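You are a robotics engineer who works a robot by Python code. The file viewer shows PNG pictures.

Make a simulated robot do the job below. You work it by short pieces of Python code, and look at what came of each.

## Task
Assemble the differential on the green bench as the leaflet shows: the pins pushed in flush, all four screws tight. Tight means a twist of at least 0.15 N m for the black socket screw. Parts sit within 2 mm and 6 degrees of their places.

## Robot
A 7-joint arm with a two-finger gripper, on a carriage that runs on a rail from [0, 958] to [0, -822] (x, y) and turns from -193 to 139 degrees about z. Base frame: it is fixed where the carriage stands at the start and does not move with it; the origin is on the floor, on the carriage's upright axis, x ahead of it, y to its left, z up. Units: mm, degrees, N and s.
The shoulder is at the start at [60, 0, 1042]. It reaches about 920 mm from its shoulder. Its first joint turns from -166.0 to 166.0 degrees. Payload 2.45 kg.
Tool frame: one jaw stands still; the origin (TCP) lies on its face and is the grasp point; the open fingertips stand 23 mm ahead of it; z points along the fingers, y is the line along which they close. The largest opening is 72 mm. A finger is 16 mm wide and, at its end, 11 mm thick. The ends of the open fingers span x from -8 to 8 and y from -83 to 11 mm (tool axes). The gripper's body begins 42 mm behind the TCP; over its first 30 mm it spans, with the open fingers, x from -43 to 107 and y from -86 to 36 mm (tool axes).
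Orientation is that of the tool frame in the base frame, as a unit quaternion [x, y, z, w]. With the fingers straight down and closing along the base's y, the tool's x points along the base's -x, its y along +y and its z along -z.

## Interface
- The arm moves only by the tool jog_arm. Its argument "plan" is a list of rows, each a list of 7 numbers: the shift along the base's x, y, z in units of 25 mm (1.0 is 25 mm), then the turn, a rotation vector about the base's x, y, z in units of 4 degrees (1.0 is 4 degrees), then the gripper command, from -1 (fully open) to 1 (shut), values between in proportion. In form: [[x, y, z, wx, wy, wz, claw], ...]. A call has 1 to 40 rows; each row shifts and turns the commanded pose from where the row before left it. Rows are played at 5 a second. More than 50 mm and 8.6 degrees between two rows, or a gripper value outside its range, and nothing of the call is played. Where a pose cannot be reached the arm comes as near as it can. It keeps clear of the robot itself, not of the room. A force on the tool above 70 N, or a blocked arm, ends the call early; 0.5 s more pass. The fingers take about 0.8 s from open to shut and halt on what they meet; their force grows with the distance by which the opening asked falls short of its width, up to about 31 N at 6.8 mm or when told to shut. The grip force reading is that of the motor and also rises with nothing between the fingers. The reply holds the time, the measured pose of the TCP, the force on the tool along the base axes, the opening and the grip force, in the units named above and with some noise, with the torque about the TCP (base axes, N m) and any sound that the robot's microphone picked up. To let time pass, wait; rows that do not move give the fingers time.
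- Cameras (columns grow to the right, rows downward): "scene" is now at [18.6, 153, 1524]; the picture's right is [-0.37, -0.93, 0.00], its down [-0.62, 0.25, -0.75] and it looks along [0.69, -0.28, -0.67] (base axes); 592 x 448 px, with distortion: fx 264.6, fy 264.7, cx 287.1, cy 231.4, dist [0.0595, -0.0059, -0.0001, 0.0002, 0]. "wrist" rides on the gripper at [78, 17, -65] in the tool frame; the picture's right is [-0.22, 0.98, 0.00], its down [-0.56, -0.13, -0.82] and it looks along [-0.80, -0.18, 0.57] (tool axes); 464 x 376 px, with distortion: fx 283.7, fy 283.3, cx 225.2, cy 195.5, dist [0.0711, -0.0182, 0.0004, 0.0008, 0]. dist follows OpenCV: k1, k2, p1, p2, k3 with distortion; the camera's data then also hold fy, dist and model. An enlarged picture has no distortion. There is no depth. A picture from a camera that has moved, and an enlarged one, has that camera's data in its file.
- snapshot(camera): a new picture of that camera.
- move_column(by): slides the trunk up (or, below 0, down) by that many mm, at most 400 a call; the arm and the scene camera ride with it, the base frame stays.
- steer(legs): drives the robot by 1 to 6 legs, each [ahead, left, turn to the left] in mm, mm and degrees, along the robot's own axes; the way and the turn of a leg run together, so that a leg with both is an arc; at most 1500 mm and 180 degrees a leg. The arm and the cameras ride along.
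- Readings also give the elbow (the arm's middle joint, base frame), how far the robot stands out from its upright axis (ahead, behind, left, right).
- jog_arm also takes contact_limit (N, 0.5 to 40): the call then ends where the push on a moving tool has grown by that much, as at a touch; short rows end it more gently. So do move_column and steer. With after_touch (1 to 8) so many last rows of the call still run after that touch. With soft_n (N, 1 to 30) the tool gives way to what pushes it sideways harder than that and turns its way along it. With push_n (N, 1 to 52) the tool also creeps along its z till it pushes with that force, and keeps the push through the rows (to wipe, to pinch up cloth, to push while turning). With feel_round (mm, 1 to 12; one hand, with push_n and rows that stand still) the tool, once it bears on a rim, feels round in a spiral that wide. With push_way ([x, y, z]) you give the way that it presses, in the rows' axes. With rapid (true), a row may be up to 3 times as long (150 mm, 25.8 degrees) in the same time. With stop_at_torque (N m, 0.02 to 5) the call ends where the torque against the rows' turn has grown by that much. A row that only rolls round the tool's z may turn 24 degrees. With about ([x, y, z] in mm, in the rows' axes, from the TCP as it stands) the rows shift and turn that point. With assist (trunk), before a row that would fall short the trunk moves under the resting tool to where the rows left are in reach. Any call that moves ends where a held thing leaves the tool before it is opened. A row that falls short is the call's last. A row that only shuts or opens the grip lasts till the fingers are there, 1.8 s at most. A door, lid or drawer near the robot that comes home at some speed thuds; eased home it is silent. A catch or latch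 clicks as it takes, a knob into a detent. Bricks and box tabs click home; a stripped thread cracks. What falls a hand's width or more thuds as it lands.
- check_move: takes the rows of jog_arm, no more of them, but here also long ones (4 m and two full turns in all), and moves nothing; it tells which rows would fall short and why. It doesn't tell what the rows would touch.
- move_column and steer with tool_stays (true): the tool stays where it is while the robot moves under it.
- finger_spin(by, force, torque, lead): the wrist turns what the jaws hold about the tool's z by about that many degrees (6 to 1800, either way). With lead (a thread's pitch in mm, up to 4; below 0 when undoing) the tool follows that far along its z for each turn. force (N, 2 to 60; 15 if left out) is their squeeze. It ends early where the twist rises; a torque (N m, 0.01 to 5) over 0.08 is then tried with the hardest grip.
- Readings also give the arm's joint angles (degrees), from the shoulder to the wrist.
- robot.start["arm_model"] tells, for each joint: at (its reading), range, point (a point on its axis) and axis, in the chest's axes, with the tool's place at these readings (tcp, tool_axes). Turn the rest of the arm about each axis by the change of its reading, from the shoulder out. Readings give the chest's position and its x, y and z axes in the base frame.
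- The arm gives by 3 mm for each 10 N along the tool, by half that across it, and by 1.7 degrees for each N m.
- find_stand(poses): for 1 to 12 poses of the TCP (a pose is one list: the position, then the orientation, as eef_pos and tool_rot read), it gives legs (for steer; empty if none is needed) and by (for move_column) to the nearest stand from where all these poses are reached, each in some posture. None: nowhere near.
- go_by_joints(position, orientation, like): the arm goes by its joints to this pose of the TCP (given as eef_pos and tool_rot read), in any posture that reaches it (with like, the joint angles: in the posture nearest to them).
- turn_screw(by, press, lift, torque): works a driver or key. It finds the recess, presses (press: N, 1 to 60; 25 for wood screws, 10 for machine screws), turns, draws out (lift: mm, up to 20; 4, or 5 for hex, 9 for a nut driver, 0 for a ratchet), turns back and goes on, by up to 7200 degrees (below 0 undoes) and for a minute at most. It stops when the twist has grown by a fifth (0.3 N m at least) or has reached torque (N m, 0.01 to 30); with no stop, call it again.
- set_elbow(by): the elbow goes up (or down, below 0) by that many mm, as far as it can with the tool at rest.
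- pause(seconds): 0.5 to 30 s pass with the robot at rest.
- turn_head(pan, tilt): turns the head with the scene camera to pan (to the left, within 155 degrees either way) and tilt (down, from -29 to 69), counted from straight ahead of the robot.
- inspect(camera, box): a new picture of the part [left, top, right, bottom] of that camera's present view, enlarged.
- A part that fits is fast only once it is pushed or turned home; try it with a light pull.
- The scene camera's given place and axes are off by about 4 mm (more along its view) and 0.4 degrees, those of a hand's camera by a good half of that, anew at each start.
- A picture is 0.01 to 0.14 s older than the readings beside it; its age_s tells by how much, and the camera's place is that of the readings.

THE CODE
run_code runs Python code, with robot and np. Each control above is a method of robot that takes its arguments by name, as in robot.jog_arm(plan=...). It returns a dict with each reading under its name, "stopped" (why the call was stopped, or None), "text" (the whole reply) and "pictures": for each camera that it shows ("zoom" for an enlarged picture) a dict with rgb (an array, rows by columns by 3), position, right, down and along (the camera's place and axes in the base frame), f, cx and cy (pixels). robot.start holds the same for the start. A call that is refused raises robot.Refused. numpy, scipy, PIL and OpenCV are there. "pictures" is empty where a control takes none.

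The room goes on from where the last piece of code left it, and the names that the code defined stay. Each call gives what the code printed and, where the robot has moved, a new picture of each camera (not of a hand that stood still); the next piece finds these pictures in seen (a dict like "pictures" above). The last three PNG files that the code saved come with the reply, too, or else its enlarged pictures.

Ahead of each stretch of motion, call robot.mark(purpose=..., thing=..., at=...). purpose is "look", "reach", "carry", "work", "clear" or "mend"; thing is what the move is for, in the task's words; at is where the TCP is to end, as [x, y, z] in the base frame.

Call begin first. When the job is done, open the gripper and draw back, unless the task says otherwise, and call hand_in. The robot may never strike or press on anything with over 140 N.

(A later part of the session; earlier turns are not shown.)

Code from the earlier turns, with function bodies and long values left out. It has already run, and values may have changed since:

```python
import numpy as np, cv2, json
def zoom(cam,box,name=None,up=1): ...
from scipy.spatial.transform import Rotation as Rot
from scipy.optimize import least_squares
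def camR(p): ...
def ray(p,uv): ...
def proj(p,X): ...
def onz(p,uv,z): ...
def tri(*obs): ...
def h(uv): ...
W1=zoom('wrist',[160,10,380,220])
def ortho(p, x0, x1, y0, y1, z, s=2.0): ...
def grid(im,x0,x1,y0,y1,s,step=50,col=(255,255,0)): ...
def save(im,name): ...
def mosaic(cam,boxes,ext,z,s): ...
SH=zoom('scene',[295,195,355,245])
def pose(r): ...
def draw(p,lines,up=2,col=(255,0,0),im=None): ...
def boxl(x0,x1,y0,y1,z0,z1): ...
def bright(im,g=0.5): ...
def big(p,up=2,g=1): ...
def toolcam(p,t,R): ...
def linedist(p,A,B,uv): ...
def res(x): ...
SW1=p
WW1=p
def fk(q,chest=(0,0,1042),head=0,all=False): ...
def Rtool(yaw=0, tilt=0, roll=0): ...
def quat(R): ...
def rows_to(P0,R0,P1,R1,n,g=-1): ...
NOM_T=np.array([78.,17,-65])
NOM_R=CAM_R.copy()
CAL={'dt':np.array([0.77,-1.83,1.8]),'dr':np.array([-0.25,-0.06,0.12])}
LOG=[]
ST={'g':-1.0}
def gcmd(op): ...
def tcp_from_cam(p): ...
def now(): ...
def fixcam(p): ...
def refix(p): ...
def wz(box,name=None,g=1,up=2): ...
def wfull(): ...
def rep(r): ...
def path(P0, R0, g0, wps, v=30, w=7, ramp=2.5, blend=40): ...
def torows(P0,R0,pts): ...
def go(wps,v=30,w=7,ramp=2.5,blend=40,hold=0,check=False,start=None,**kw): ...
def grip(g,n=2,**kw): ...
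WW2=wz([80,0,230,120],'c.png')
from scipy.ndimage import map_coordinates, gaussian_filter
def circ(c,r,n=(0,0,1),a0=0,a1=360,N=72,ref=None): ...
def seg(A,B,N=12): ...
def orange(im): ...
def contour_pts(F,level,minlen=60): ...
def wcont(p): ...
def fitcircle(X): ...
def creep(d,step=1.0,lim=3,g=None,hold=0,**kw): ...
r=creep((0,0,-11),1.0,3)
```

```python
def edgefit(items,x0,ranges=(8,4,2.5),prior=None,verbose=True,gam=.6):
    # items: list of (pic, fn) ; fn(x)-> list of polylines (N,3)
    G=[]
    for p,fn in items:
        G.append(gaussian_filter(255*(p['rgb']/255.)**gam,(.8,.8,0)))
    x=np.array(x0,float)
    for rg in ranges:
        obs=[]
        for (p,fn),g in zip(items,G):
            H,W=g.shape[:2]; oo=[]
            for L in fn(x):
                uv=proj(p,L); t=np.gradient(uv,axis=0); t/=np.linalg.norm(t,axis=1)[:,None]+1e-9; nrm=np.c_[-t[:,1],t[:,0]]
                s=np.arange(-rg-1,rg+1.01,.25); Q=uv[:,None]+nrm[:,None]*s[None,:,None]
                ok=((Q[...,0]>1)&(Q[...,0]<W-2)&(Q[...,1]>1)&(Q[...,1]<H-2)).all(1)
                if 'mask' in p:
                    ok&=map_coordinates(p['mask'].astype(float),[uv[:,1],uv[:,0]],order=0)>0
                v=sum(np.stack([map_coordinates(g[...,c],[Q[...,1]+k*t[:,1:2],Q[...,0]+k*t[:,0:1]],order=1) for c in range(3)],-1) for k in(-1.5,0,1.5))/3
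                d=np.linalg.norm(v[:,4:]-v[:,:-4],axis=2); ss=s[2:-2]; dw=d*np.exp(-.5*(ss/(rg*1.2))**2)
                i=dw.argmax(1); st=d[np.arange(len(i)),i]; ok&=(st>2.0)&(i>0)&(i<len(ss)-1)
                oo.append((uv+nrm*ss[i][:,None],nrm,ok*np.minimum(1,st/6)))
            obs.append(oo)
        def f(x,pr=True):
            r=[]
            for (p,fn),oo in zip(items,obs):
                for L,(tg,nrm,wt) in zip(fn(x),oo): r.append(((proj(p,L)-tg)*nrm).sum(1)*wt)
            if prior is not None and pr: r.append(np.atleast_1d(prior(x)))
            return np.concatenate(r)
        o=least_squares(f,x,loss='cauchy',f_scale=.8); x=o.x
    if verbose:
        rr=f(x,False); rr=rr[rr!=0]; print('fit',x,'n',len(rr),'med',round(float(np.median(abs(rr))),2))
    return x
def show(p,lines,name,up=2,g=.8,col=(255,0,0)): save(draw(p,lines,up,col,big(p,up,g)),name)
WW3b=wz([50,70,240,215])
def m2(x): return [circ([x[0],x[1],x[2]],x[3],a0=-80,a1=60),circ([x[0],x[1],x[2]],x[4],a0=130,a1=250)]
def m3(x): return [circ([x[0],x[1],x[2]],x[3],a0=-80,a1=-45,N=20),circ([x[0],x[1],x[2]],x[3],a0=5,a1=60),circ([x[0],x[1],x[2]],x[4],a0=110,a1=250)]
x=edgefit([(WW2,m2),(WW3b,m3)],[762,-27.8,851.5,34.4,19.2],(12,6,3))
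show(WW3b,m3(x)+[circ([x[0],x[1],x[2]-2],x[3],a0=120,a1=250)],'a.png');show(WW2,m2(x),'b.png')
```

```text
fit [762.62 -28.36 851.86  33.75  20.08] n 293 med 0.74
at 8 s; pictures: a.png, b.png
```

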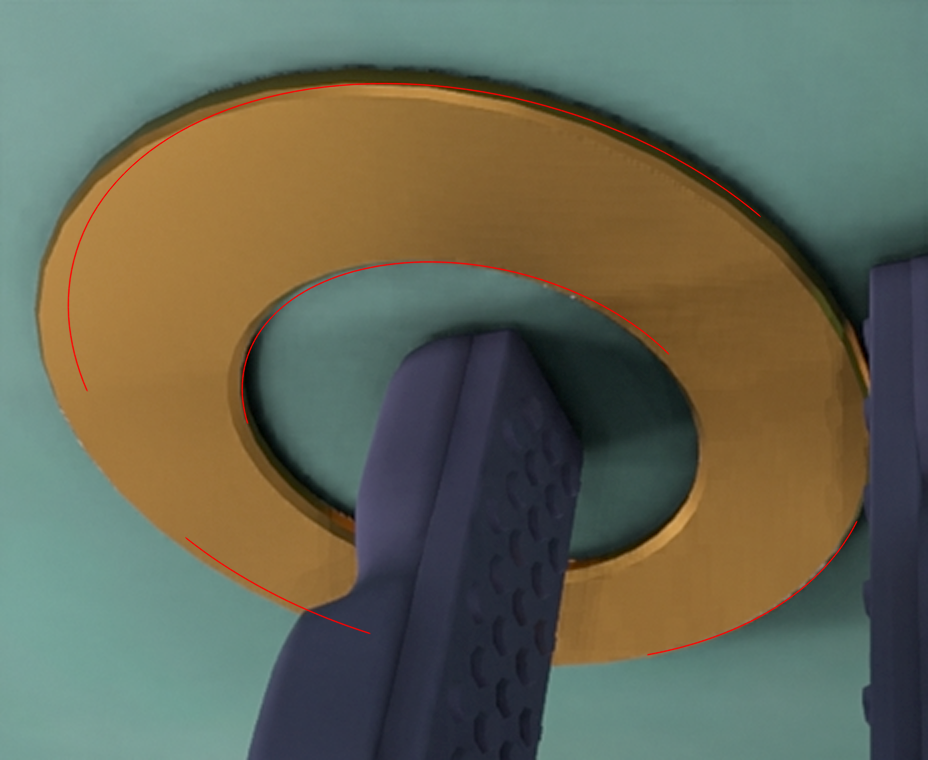

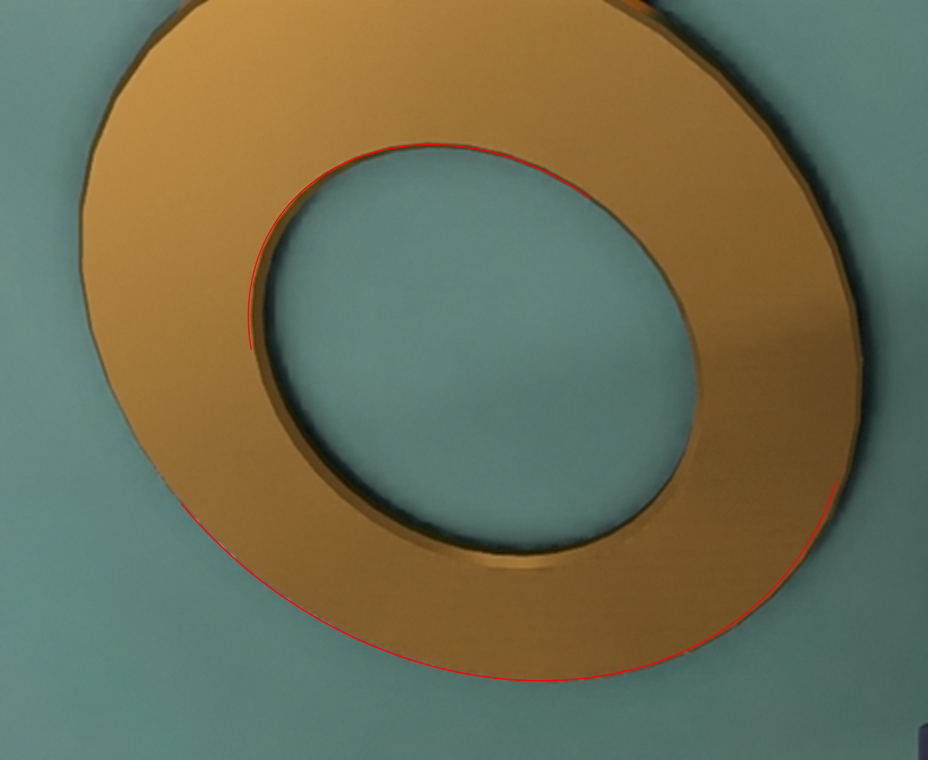

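```python
def fitring(p,z,c0=(762,-28)):
    X=np.vstack([onz(p,c,z) for c in wcont(p)[:4]]); d=np.linalg.norm(X[:,:2]-c0,axis=1); v=X[:,:2]-p['position'][:2]
    far=((X[:,:2]-c0)*v).sum(1)/d/np.linalg.norm(v,axis=1)
    A=X[(abs(d-34.5)<3)&(far>0)];B=X[(abs(d-19.5)<3)&(far<0)]
    f=lambda x:np.r_[np.linalg.norm(A[:,:2]-x[:2],axis=1)-x[2],np.linalg.norm(B[:,:2]-x[:2],axis=1)-x[3]]
    o=least_squares(f,[*c0,34.5,19.5],loss='cauchy',f_scale=.1); return o.x,np.median(abs(o.fun)).round(3)
for z in (848,850,852,854):
    print(z,[fitring(p,z) for p in (refix(WW1),WW2,WW3b)])
```

```text
848 [(array([766.82, -24.53,  35.1 ,  20.03]), np.float64(0.033)), (array([764.23, -29.24,  35.12,  19.94]), np.float64(0.033)), (array([765.88, -31.57,  36.08,  20.74]), np.float64(0.068))]
850 [(array([764.41, -25.51,  34.85,  20.07]), np.float64(0.04)), (array([763.22, -28.53,  34.67,  19.71]), np.float64(0.032)), (array([764.02, -30.35,  35.26,  20.32]), np.float64(0.062))]
852 [(array([761.87, -26.54,  34.6 ,  20.1 ]), np.float64(0.057)), (array([762.19, -27.8 ,  34.23,  19.45]), np.float64(0.032)), (array([762.06, -29.07,  34.45,  19.8 ]), np.float64(0.057))]
854 [(array([759.21, -27.64,  34.37,  20.08]), np.float64(0.053)), (array([761.16, -27.06,  33.78,  19.2 ]), np.float64(0.033)), (array([760.13, -27.84,  33.63,  19.33]), np.float64(0.056))]
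at 8 s; pictures: none, as the robot has not moved
```

```python
for r_,P,R in LOG: print(fk(r_['joint angles'])[0],P,r_['eef_pos'])
for i in range(3):
    r=robot.pause(seconds=0.5); P,R=now(); p=wz([50,70,240,215]); print(P,np.degrees(Rot.from_matrix(R@Rtool().T).as_rotvec()),r['eef_pos'],r['joint angles'],r['ft_force'],fitring(p,852)[0]-np.r_[P[:2],0,0])
```

```text
[761.23  12.46 944.91] [761.58  13.65 942.71] [761.8, 12.9, 945.4]
[761.23   7.52 882.98] [760.44   8.53 883.56] [760.9, 7.3, 883.2]
[759.7    7.68 873.15] [759.44   7.63 873.12] [758.3, 8.3, 872.7]
[759.44   7.7  873.02] [ 0.04 -0.02  0.04] [758.3, 8.3, 872.7] [-3.9, 68.2, -9.3, 47.4, -12.1, 76.7, -25.2] [-0.5, -0.9, 0.7] [  2.55 -36.7   34.42  19.78]
[759.44   7.7  873.12] [ 0.05 -0.02  0.04] [758.3, 8.3, 872.7] [-3.9, 68.2, -9.3, 47.4, -12.1, 76.7, -25.2] [-1.2, -1.3, 1.7] [  2.64 -36.77  34.46  19.8 ]
[759.44   7.71 873.12] [ 0.05 -0.03  0.04] [758.3, 8.3, 872.7] [-3.9, 68.2, -9.3, 47.4, -12.1, 76.7, -25.2] [-0.3, -0.7, 0.8] [  2.64 -36.77  34.45  19.81]
at 10 s; pictures: scene, wrist, 102_zoom.png, 105_zoom.png, 108_zoom.png
```

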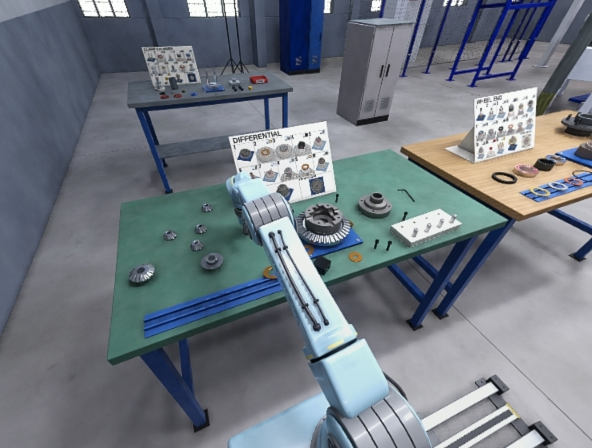

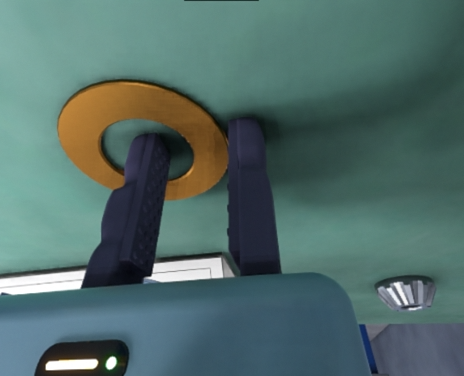

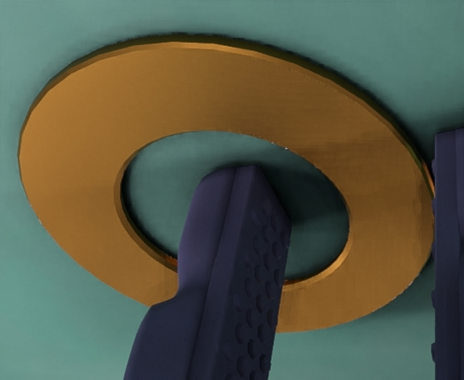

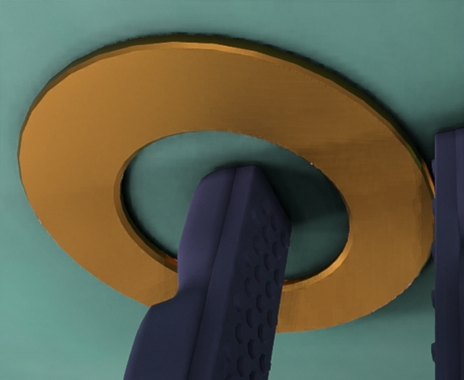

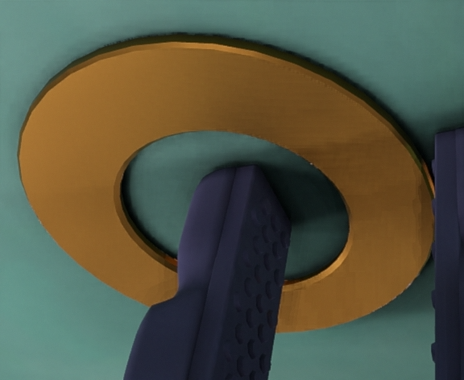

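```python
EST={'P':np.array([759.6,8.2,872.8]),'R':Rtool(),'var':0.3}
def readpose(r):
    Pc,Rc=tcp_from_cam(robot.snapshot(camera='wrist')['pictures']['wrist'])
    Pe=np.array(r['eef_pos']);Re=Rot.from_quat(r['tool_rot']).as_matrix()
    return (Pc+Pe)/2,Rot.from_matrix([Rc,Re]).mean().as_matrix(),Pc,Pe
def rep(r,reset=False):
    Pm,Rm,Pc,Pe=readpose(r)
    d=Pm-EST['P']; dr=np.degrees(Rot.from_matrix(Rm@EST['R'].T).as_rotvec())
    LOG.append((r,Pc,EST['P'].copy(),EST['R'].copy()))
    if reset or r['stopped']:
        EST.update(P=Pm,R=Rm,var=0.35)
    else:
        k=EST['var']/(EST['var']+0.35); EST['P']=EST['P']+k*d; EST['var']*=1-k
        EST['R']=Rot.from_rotvec(np.radians(dr*0.3*k)).as_matrix()@EST['R']
    ex=[l for l in r['text'].split('\n') if l.split(':')[0] not in('time','eef_pos','tool_rot','ft_force','torque','opening','grasp_force','joint angles','elbow','trunk travel left (down, up)','robot x, y, heading','stands out','chest position','chest axes','head pan, tilt',"joints allow a turn about the tool's z of")]
    print('t',r.get('time'),'P',EST['P'],'meas-cmd',d,dr,'F',r.get('ft_force'),'T',r.get('torque'),'op',r.get('opening'),'gf',r.get('grasp_force'),'q',r.get('joint angles'),'stop',r['stopped'],ex)
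    ST['r']=r
    return r
def now(): return EST['P'].copy(),EST['R'].copy()
def fixcam(p,PR=None):
    P,R=PR if PR is not None else now(); q=dict(p); q['P']=P;q['R']=R; q['op']=p.get('op',ST['r']['opening'] if 'r' in ST else None)
    q.setdefault('raw',{k:p[k] for k in('position','right','down','along')})
    q['position']=P+R@(NOM_T+CAL['dt']); C=NOM_R@Rot.from_rotvec(np.radians(CAL['dr'])).as_matrix()@R.T
    q['right'],q['down'],q['along']=C; return q
def refix(p): return fixcam(p,(p['P'],p['R']))
def play(rows,**kw):
    for i in range(0,len(rows),40):
        ch=rows[i:i+40]; r=robot.jog_arm(plan=ch,**kw); ST['g']=ch[-1][6]
        for a in ch:
            EST['P']=EST['P']+25*np.array(a[:3]); EST['R']=Rot.from_rotvec(np.radians(4*np.array(a[3:6]))).as_matrix()@EST['R']
            EST['var']+=0.0005*25*np.linalg.norm(a[:3])+0.002*4*np.linalg.norm(a[3:6])
        if r['stopped']: break
    EST['var']+=0.01
    return rep(r,reset=any(k in kw for k in('push_n','soft_n')))
def go(wps,v=30,w=7,ramp=2.5,blend=40,hold=0,check=False,**kw):
    P0,R0=now(); W=[];g=ST['g'];R=R0
    for a in wps:
        R=a[1] if len(a)>1 and a[1] is not None else R
        g=a[2] if len(a)>2 and a[2] is not None else g
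        W.append((a[0],R,g))
    pts=path(P0,R0,ST['g'],W,v,w,ramp,blend); pts+= [pts[-1]]*hold
    rows=torows(P0,R0,pts)
    if check:
        print(len(rows),robot.check_move(plan=rows[:40])['text']); return pts
    return play(rows,**kw)
def grip(g,n=1,**kw): return play([[0,0,0,0,0,0,g]]*n,**kw)
def creep(d,step=1.0,lim=3,g=None,hold=0,**kw):
    d=np.array(d,float);n=max(1,int(np.ceil(np.linalg.norm(d)/step))); g=ST['g'] if g is None else g
    rows=[[float(a) for a in d/n/25]+[0,0,0,g]]*n+[[0,0,0,0,0,0,g]]*hold
    if lim: kw['contact_limit']=lim
    return play(rows,**kw)
r=creep((2.0,-0.5,-2.0),0.7,2.5,hold=3)
p=wz([50,70,240,215],'a.png',.8); print(fitring(p,852))
```

```text
t 10.9 P [759.27   7.98 872.9 ] meas-cmd [-2.33  0.28  2.1 ] [ 0.04 -0.01  0.02] F [-0.4, -0.8, 0.0] T [-0.01, 0.02, 0.01] op 27.9 gf 0.2 q [-3.9, 68.2, -9.2, 47.3, -12.1, 76.8, -25.3] stop stopped in row 3: the force on the tool changed by as much as was asked; the commanded pose now lies on the row's line, as far along as the tool got ["stopped in row 3: the force on the tool changed by as much as was asked; the commanded pose now lies on the row's line, as far along as the tool got"]
(array([761.3 , -28.69,  34.38,  19.75]), np.float64(0.051))
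at 11 s; pictures: scene, wrist, a.png
```

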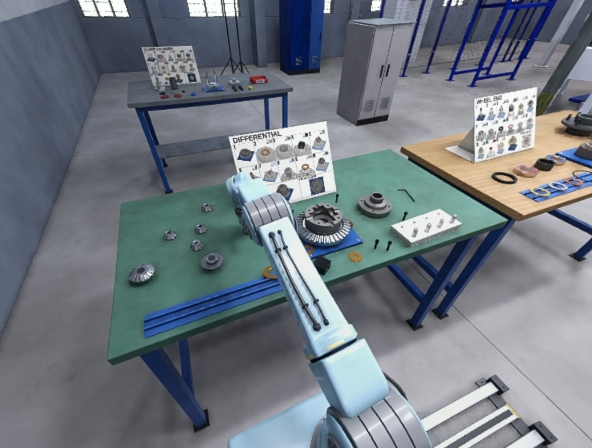

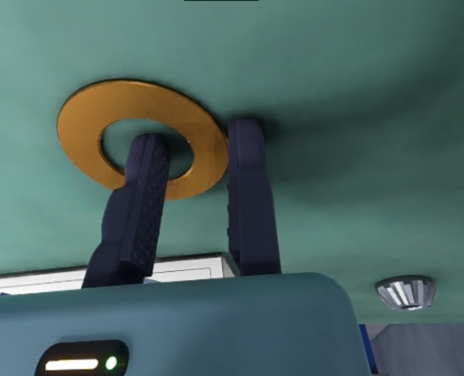

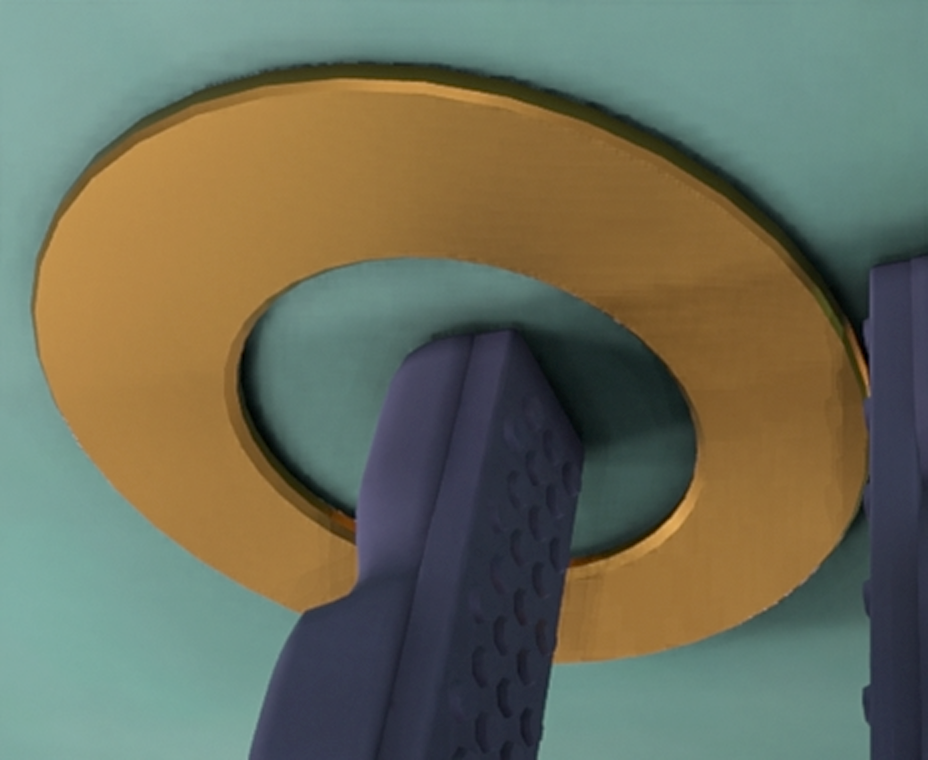

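```python
rows=[[0,0,0,0,0,0,gcmd(o)] for o in (23,19,16,13.5,13.5)]
r=play(rows)
robot.mark(purpose='carry',thing='first large washer',at=[669,-214,940])
P,R=now()
r=go([(P+[0,0,25],)],v=12,ramp=1.5)
p=wz([50,70,260,215],'a.png',.8); print(fitring(p,852+now()[0][2]-872.9))
```

```text
t 12.4 P [759.29   8.04 872.84] meas-cmd [ 0.05  0.12 -0.11] [ 0.01  0.06 -0.5 ] F [0.7, 0.4, -0.6] T [-0.02, 0.02, 0.02] op 16.6 gf 10.9 q [-3.9, 68.2, -9.3, 47.3, -12.0, 76.8, -24.8] stop None ['mean force: [0.18, -0.15, 0.17]']
t 13.6 P [759.62   8.18 898.  ] meas-cmd [0.88 0.37 0.44] [ 0.05  0.04 -0.42] F [0.5, -0.1, -0.1] T [0.0, -0.01, -0.02] op 16.6 gf 10.9 q [-4.0, 66.4, -9.6, 46.8, -13.0, 79.7, -25.8] stop None []
(array([759.73, -26.37,  34.25,  19.58]), np.float64(0.051))
at 14 s; pictures: scene, wrist, a.png
```

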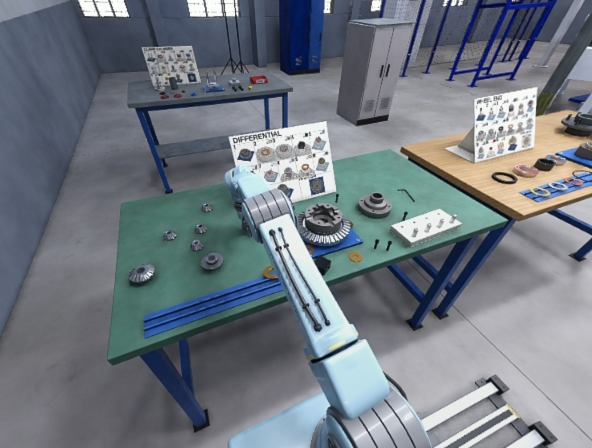

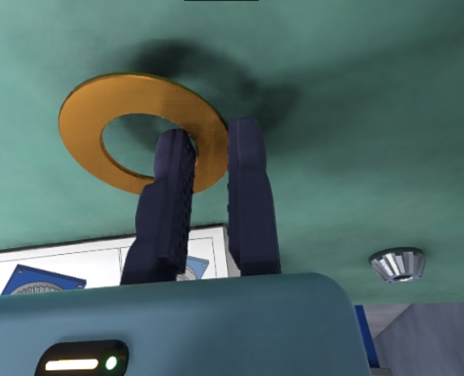

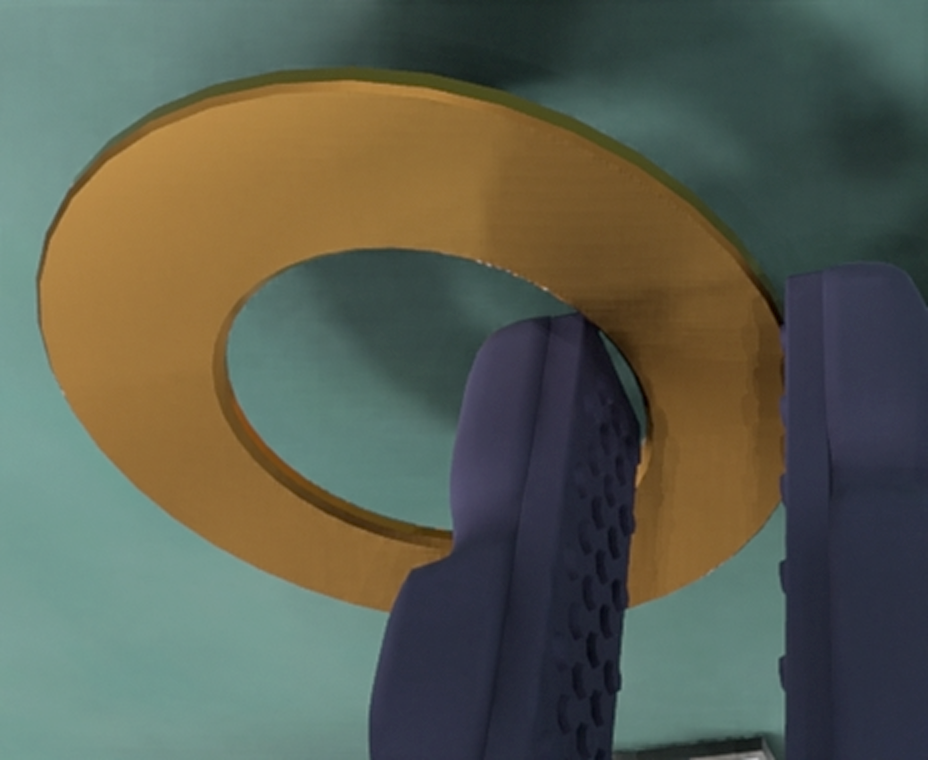

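```python
r=go([((745,-25,995),Rtool()),((668,-216,995),Rtool())],v=25)
H1=wz([20,0,340,260],'a.png',.8)
```

```text
t 16.8 P [ 668.11 -215.47  994.14] meas-cmd [ 0.24  1.19 -1.9 ] [ 0.12 -0.05 -0.44] F [-0.8, 0.2, -1.0] T [0.05, 0.03, 0.02] op 16.6 gf 11.0 q [15.1, 50.0, -9.1, 64.9, -14.1, 77.6, -45.7] stop None []
at 17 s; pictures: scene, wrist, a.png
```

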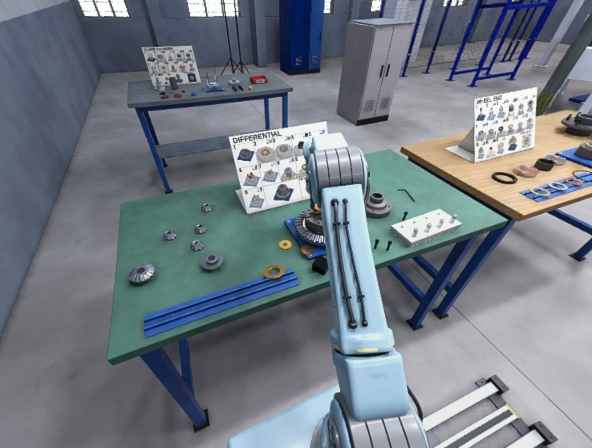

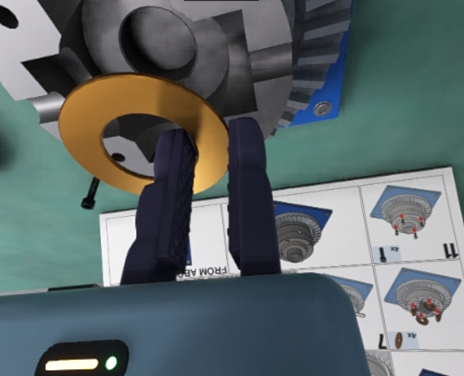

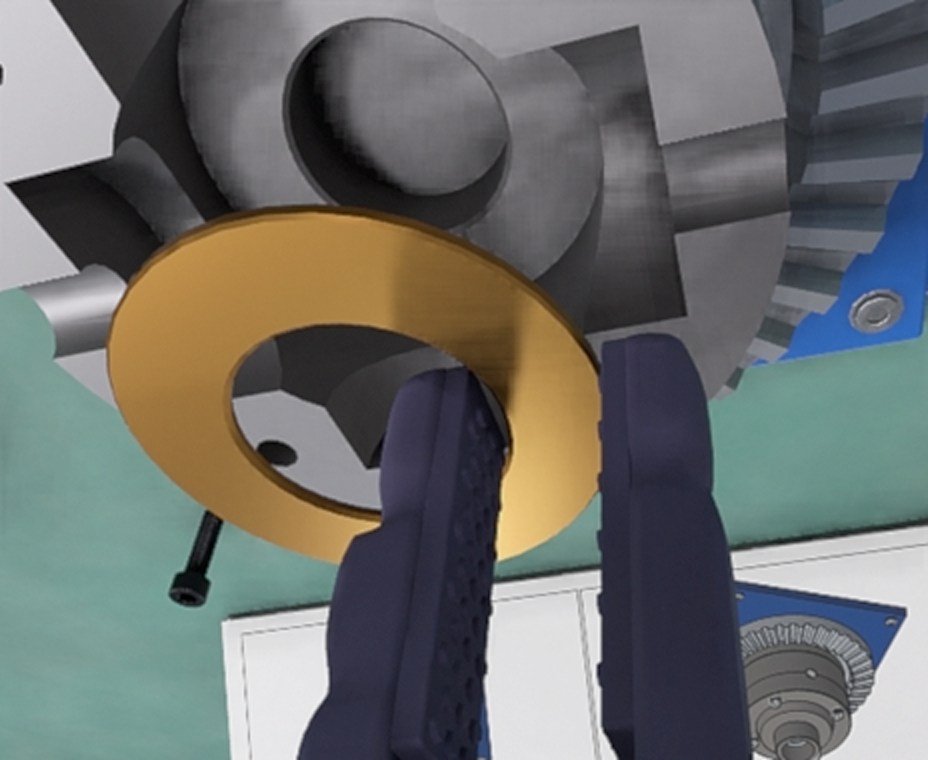

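```python
DIM=dict(Ro=66.0,W=48.0,hw=23.35,gw=7.35,Rb=37.5,hs=39.2,hr=4.0)
def rim_local(D=None):
    D=D or DIM; Ro,W,hw,gw,Rb,hs,hr=[D[k] for k in('Ro','W','hw','gw','Rb','hs','hr')]
    c=np.sqrt(Rb**2-hw**2); go_=np.sqrt(Ro**2-gw**2); L=[]
    for s in(1,-1):
        L+=[seg([c+1,s*hw,0],[W-1,s*hw,0]),seg([W,s*(hw-1),0],[W,s*(gw+1),0]),seg([W+1,s*gw,0],[go_-1,s*gw,0])]
    a=np.degrees(np.arcsin(gw/Ro))+1.5; b=np.degrees(np.arcsin(hw/Rb))+1.5
    L+=[circ([0,0,0],Ro,a0=a,a1=90-a,N=30),circ([0,0,0],Rb,a0=b,a1=90-b,N=5),circ([hs,hs,0],hr,N=16)]
    out=[]
    for k in range(4):
        Q=Rot.from_euler('z',90*k,degrees=True).as_matrix(); out+=[l@Q.T for l in L]
    return out
def rim(x,D=None,sc=1):
    Q=Rot.from_euler('z',x[3],degrees=True).as_matrix(); return [sc*l@Q.T+np.array(x[:3]) for l in rim_local(D)]
pp=[((-23.35,48),(638,25)),((-7.35,48),(661,145)),((7.35,48),(674,233)),((23.35,48),(687,316)),((-7.35,65.6),(784,118)),((-23.35,-48),(7,183)),((-23.35,-29.3),(113,157)),((48,-23.35),(367,468)),((39.2,-39.2),(277,453))]
def f(x):
    Q=Rot.from_euler('z',x[3],degrees=True).as_matrix()
    return np.concatenate([proj(H1,Q@np.r_[a,0]+x[:3])-h(b) for a,b in pp])
o=least_squares(f,[668,-250,936,0]); print(o.x,o.fun)
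# shape from the scene camera
keys=list(DIM)
x=edgefit([(SH,lambda x:rim([x[0],x[1],938,x[2]],dict(zip(keys,x[3:]))))],[669,-249.5,0]+[DIM[k] for k in keys],(4,2.5,1.5))
DS=dict(zip(keys,x[3:]))
show(SH,rim([x[0],x[1],938,x[2]],DS),'a.png')
show(H1,rim(o.x),'b.png')
```

```text
[ 662.03 -253.21  938.52    0.51] [ 0.35  0.14 -1.06 -0.07 -0.01  0.72  0.33 -0.25 -0.12 -0.38 -0.62 -0.07  0.78 -0.61  0.15  0.74  0.36  0.02]
fit [ 668.83 -249.62    0.41   66.47   48.03   23.37    7.26   37.59   39.19    3.89] n 492 med 0.02
at 17 s; pictures: a.png, b.png
```

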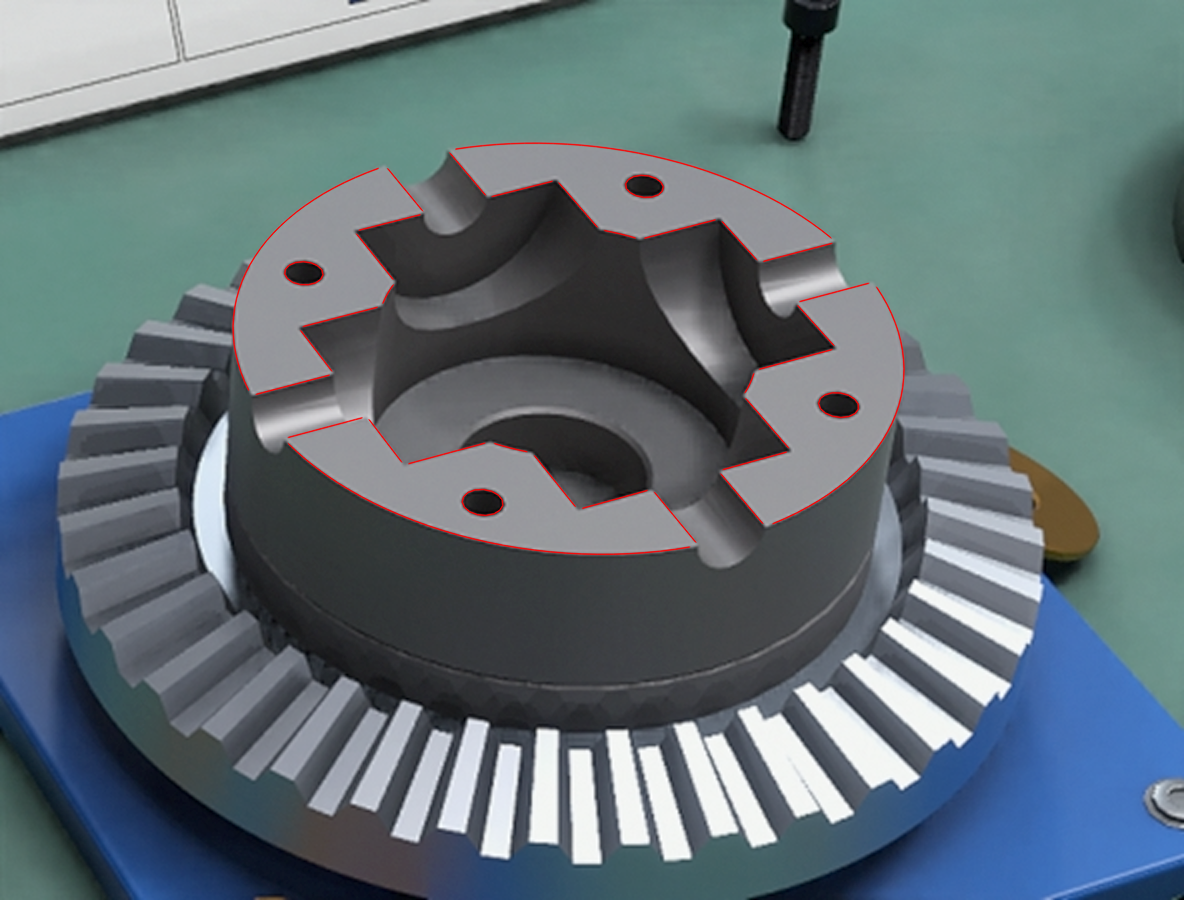

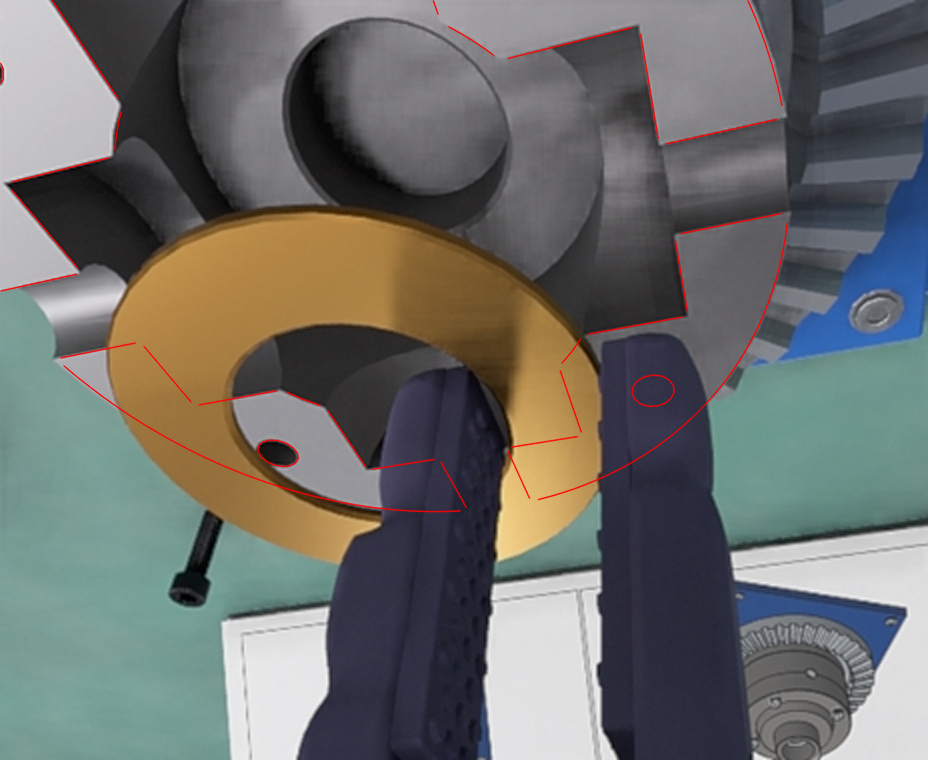

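```python
DIM.update(DS)
def handmask(p,extra=None,op=None):
    H,W=p['rgb'].shape[:2]; m=np.ones((H,W),np.uint8); op=p['op'] if op is None else op
    for b in ((-9,9,-1,15,-45,24),(-9,9,-op-15,-op+1,-45,24)):
        X=np.vstack(boxl(*b))@p['R'].T+p['P']; hull=cv2.convexHull(proj(p,X).astype(np.int32)); cv2.fillConvexPoly(m,hull,0)
    X=np.array([[x,y,-41] for x in(20,60) for y in np.linspace(-86,36,5)])@p['R'].T+p['P']
    if extra is not None:
        for E in extra: cv2.fillConvexPoly(m,cv2.convexHull(proj(p,E).astype(np.int32)),0)
    return cv2.erode(m,np.ones((7,7),np.uint8))
def nomask_orange(p,m):
    f=gaussian_filter(p['rgb'].astype(float),(.8,.8,0)); return m*(1-cv2.dilate(((f[...,0]-f[...,2])>14).astype(np.uint8),np.ones((9,9),np.uint8)))
H1['mask']=nomask_orange(H1,handmask(H1))
W1f=fixcam(W1,(np.array([371.8,-242.1,1137.3]),Rtool())); W1f['op']=71.6; W1f['mask']=handmask(W1f)
for sc in (0.98,1.0,1.02):
    a=edgefit([(H1,lambda x:rim(x,sc=sc))],[662,-253.2,938.5-(sc-1)*120,.5],(5,3,1.5))
    b=edgefit([(W1f,lambda x:rim(x,sc=sc))],[662+(sc-1)*370,-253.2,938.5-(sc-1)*260,.5],(8,4,1.5))
HX=edgefit([(H1,lambda x:rim(x))],[662,-253.2,938.5,.5],(5,3,1.5))
x=edgefit([(H1,lambda x:[circ([HX[0],HX[1],x[0]],DIM['Rb'],a0=-100,a1=-55,N=20),circ([HX[0],HX[1],x[0]],DIM['Rb'],a0=30,a1=120,N=20),circ([HX[0],HX[1],x[0]],x[1],a0=130,a1=300,N=30)])],[903,19.5],(8,4,2))
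show(H1,rim(HX)+[circ([HX[0],HX[1],x[0]],DIM['Rb']),circ([HX[0],HX[1],x[0]],x[1]),circ([HX[0],HX[1],x[0]-16],x[1]-1)],'a.png')
```

```text
fit [ 660.46 -252.27  940.99    0.52] n 161 med 0.03
fit [ 655.9  -250.87  941.76    0.27] n 165 med 0.23
fit [ 661.91 -253.33  938.62    0.52] n 161 med 0.02
fit [ 663.35 -251.35  936.44    0.25] n 165 med 0.23
fit [ 663.36 -254.39  936.25    0.52] n 161 med 0.04
fit [ 670.71 -251.84  931.19    0.25] n 165 med 0.24
fit [ 661.91 -253.33  938.62    0.52] n 161 med 0.02
fit [904.55  20.64] n 50 med 0.23
at 17 s; pictures: a.png
```

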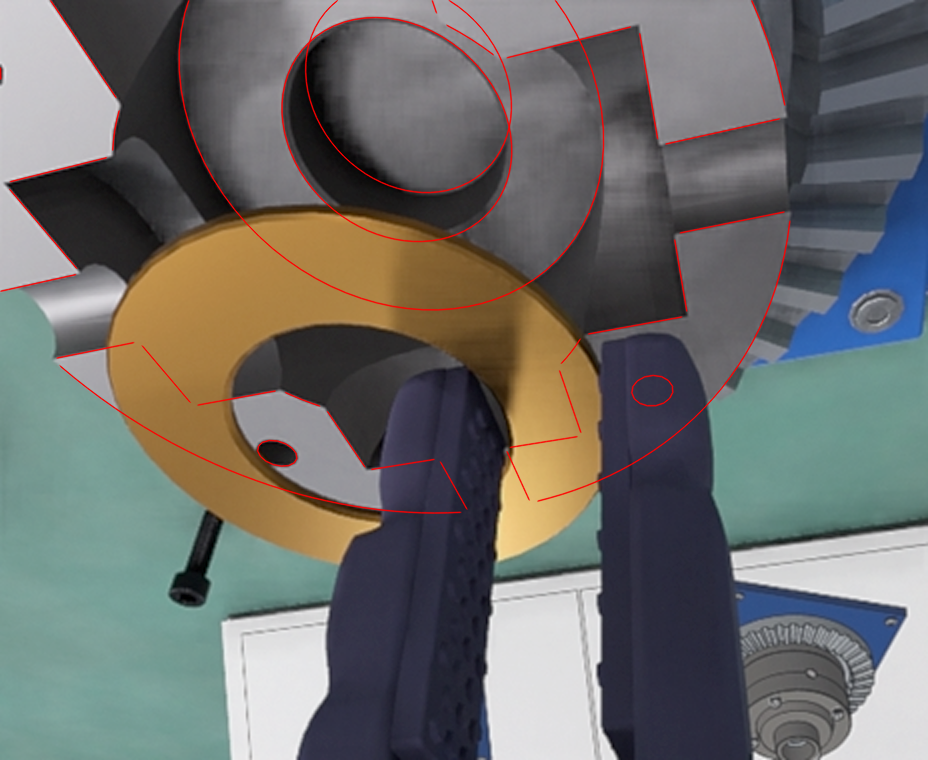

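```python
r=go([((661.3,-218.3,966),Rtool())],v=12)
H2=wz([0,0,380,280]); H2['mask']=nomask_orange(H2,handmask(H2))
for sc in (0.98,0.99,1.0):
    a=edgefit([(H1,lambda x:rim(x,sc=sc))],[662,-253.2,938.5-(sc-1)*120,.5],(5,3,1.5))
    b=edgefit([(H2,lambda x:rim(x,sc=sc))],a,(6,3,1.5))
show(H2,rim(b),'a.png')
p=wz([50,70,260,215]); P,R=now(); print(fitring(p,P[2]-20.9,(P[0],P[1]-34.5)))
```

```text
t 18.5 P [ 660.94 -218.41  965.91] meas-cmd [-1.06 -0.32 -0.25] [0.15 0.02 0.08] F [0.8, -1.2, -0.2] T [0.01, -0.01, -0.02] op 16.6 gf 10.8 q [15.7, 50.6, -8.6, 68.5, -12.4, 72.3, -45.0] stop None []
fit [ 660.46 -252.27  940.99    0.52] n 161 med 0.03
fit [ 659.94 -252.02  939.21    0.25] n 276 med 0.02
fit [ 661.18 -252.8   939.81    0.52] n 161 med 0.04
fit [ 660.73 -252.52  938.3     0.26] n 276 med 0.01
fit [ 661.91 -253.33  938.62    0.52] n 161 med 0.02
fit [ 661.53 -253.02  937.38    0.26] n 276 med 0.01
(array([ 661.47, -253.16,   34.87,   19.56]), np.float64(0.076))
at 18 s; pictures: scene, wrist, a.png
```

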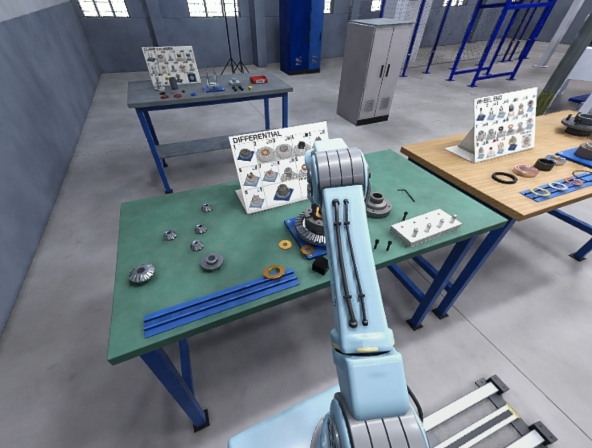

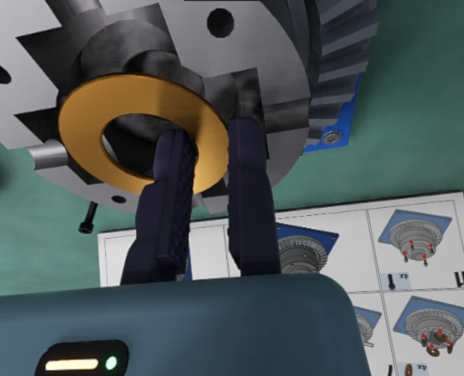

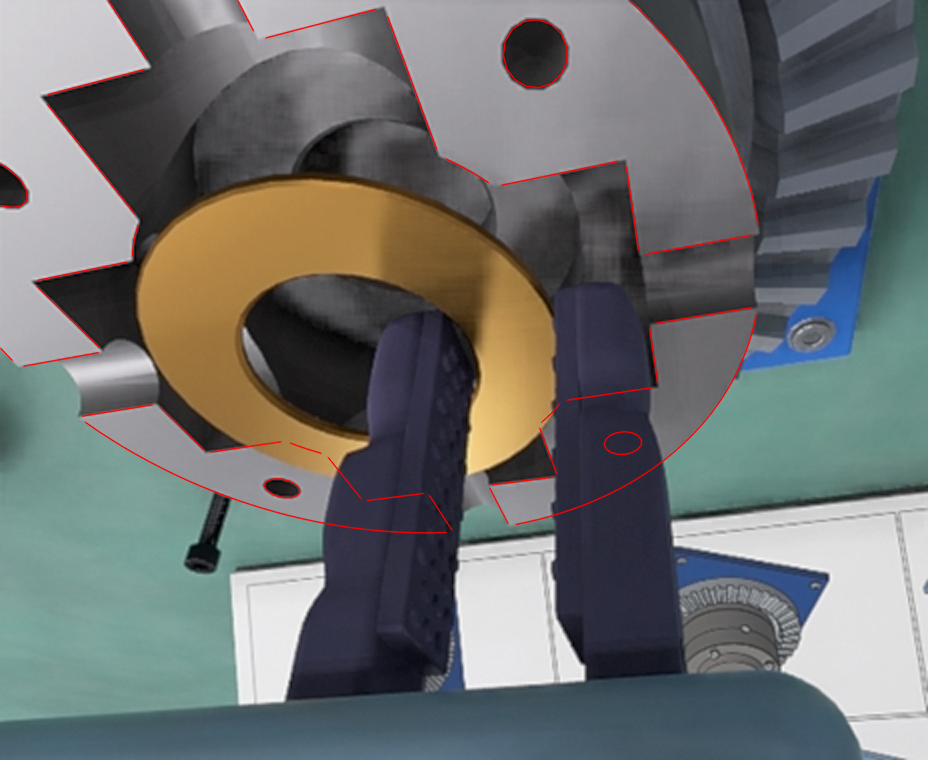

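```python
for k in DIM: DIM[k]*=0.99
print(DIM)
CMD={'P':EST['P'].copy(),'R':EST['R'].copy()}
def rep(r,reset=False):
    Pm,Rm,Pc,Pe=readpose(r)
    d=Pm-CMD['P']; dr=np.degrees(Rot.from_matrix(Rm@CMD['R'].T).as_rotvec())
    LOG.append((r,Pc,CMD['P'].copy(),CMD['R'].copy()))
    if reset or r['stopped']:
        CMD.update(P=Pm,R=Rm); EST.update(P=Pm,R=Rm)
    else:
        EST.update(P=CMD['P']+0.8*d,R=Rm)
        CMD['P']=CMD['P']+0.15*d; CMD['R']=Rot.from_rotvec(np.radians(dr*0.15)).as_matrix()@CMD['R']
    ex=[l for l in r['text'].split('\n') if l.split(':')[0] not in('time','eef_pos','tool_rot','ft_force','torque','opening','grasp_force','joint angles','elbow','trunk travel left (down, up)','robot x, y, heading','stands out','chest position','chest axes','head pan, tilt',"joints allow a turn about the tool's z of") and l!=r['stopped']]
    print('t',r.get('time'),'P',EST['P'],'meas-cmd',d,dr,'F',r.get('ft_force'),'T',r.get('torque'),'op',r.get('opening'),'gf',r.get('grasp_force'),'q',r.get('joint angles'),'stop',r['stopped'],ex)
    ST['r']=r
    return r
def cmd(): return CMD['P'].copy(),CMD['R'].copy()
def play(rows,**kw):
    for i in range(0,len(rows),40):
        ch=rows[i:i+40]; r=robot.jog_arm(plan=ch,**kw); ST['g']=ch[-1][6]
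        for a in ch:
            CMD['P']=CMD['P']+25*np.array(a[:3]); CMD['R']=Rot.from_rotvec(np.radians(4*np.array(a[3:6]))).as_matrix()@CMD['R']
        if r['stopped']: break
    return rep(r,reset=any(k in kw for k in('push_n','soft_n','assist')))
def go(wps,v=30,w=7,ramp=2.5,blend=40,hold=0,check=False,rel=False,**kw):
    P0,R0=now() if rel else cmd(); W=[];g=ST['g'];R=R0
    for a in wps:
        R=a[1] if len(a)>1 and a[1] is not None else R
        g=a[2] if len(a)>2 and a[2] is not None else g
        W.append((a[0],R,g))
    pts=path(P0,R0,ST['g'],W,v,w,ramp,blend); pts+= [pts[-1]]*hold
    rows=torows(P0,R0,pts)
    if check:
        print(len(rows),robot.check_move(plan=rows[:40])['text']); return pts
    return play(rows,**kw)
HC=np.array([660.9,-252.6,938.3,0.35])
def locate(name=None,box=(0,0,380,280),extra=None,rng=(8,4,1.5),x0=None):
    p=wz(box); p['mask']=nomask_orange(p,handmask(p,extra))
    x=edgefit([(p,rim)],HC if x0 is None else x0,rng)
    if name: show(p,rim(x),name)
    return x,p
r=creep((-0.2,0.3,-25.5),2.5,4)
x,p=locate('a.png')
```

```text
{'Ro': np.float64(65.80685465497326), 'W': np.float64(47.55052446548707), 'hw': np.float64(23.131875420809365), 'gw': np.float64(7.188460702002932), 'Rb': np.float64(37.21455822068233), 'hs': np.float64(38.79393526334164), 'hr': np.float64(3.8530092050454354)}
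t 21.0 P [ 661.46 -217.77  940.98] meas-cmd [0.9  0.42 0.7 ] [ 0.11 -0.03  0.07] F [0.3, 0.0, -1.2] T [0.05, -0.03, -0.02] op 16.6 gf 11.2 q [15.8, 52.4, -8.2, 69.6, -11.1, 68.8, -43.9] stop None []
fit [ 661.05 -252.09  938.62    0.14] n 226 med 0.24
at 21 s; pictures: scene, wrist, a.png
```

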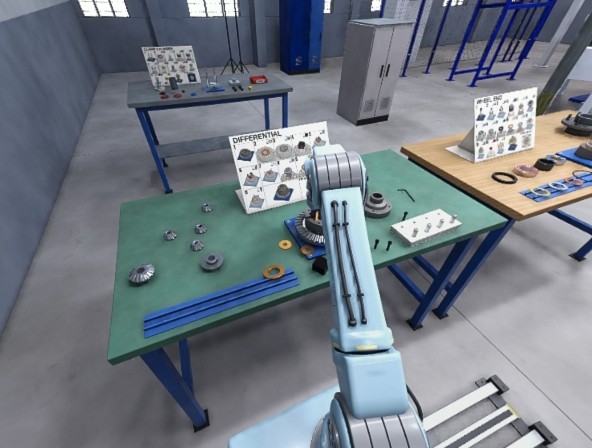

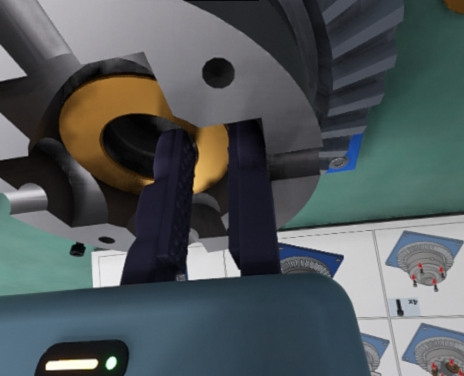

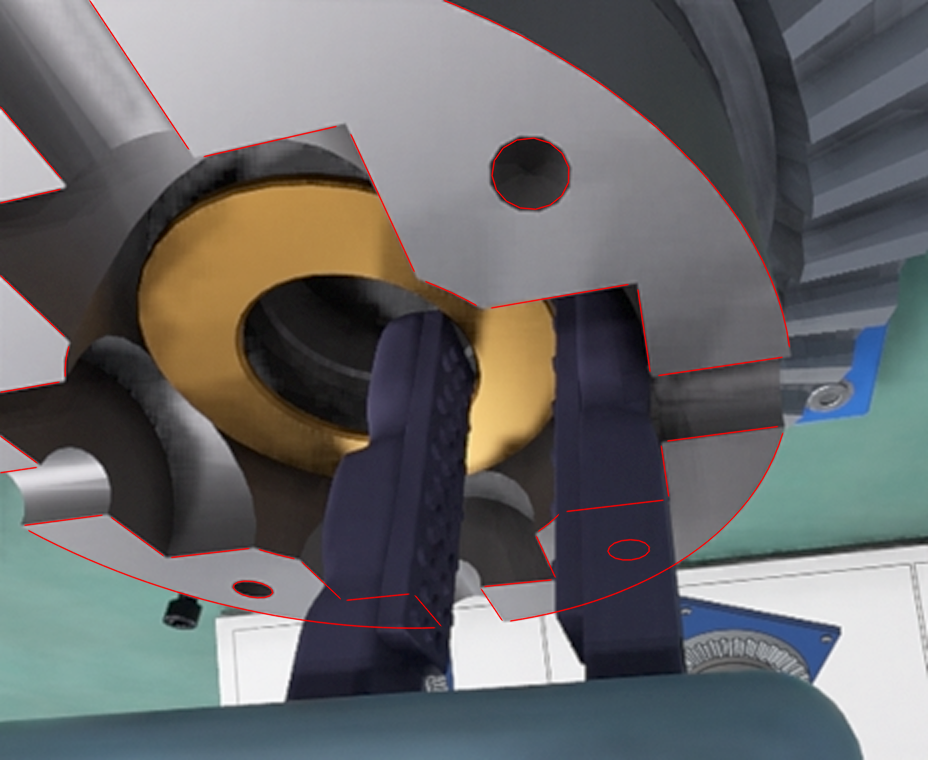

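```python
robot.mark(purpose='clear',thing='first large washer',at=[661,-218,985])
r=grip(gcmd(32))
p=wz([40,30,280,230],'b.png',.7)
P,R=cmd()
r=go([(P+[0,-1,45],)],v=18,ramp=1.5)
x,p=locate(None)
p=wz([60,0,260,160]); show(p,[circ([x[0],x[1],x[2]-31.5],35),circ([x[0],x[1],x[2]-31.5],19.6)],'a.png')
```

```text
t 21.6 P [ 661.45 -217.67  941.08] meas-cmd [0.72 0.46 0.7 ] [ 0.1  -0.03  0.06] F [0.3, -1.0, -0.1] T [-0.01, 0.04, -0.01] op 32.4 gf 0.0 q [15.8, 52.4, -8.2, 69.6, -11.1, 68.8, -43.9] stop None ['mean force: [-0.02, 0.06, -0.29]']
t 22.9 P [ 661.72 -220.02  985.84] meas-cmd [ 0.93 -1.3   0.26] [ 0.04 -0.05  0.06] F [0.4, 1.2, -0.2] T [0.02, -0.02, -0.02] op 32.4 gf 0.0 q [15.8, 49.7, -8.7, 66.7, -13.7, 75.5, -46.0] stop None []
fit [ 660.46 -252.04  938.68    0.17] n 219 med 0.01
at 23 s; pictures: scene, wrist, b.png, a.png
```

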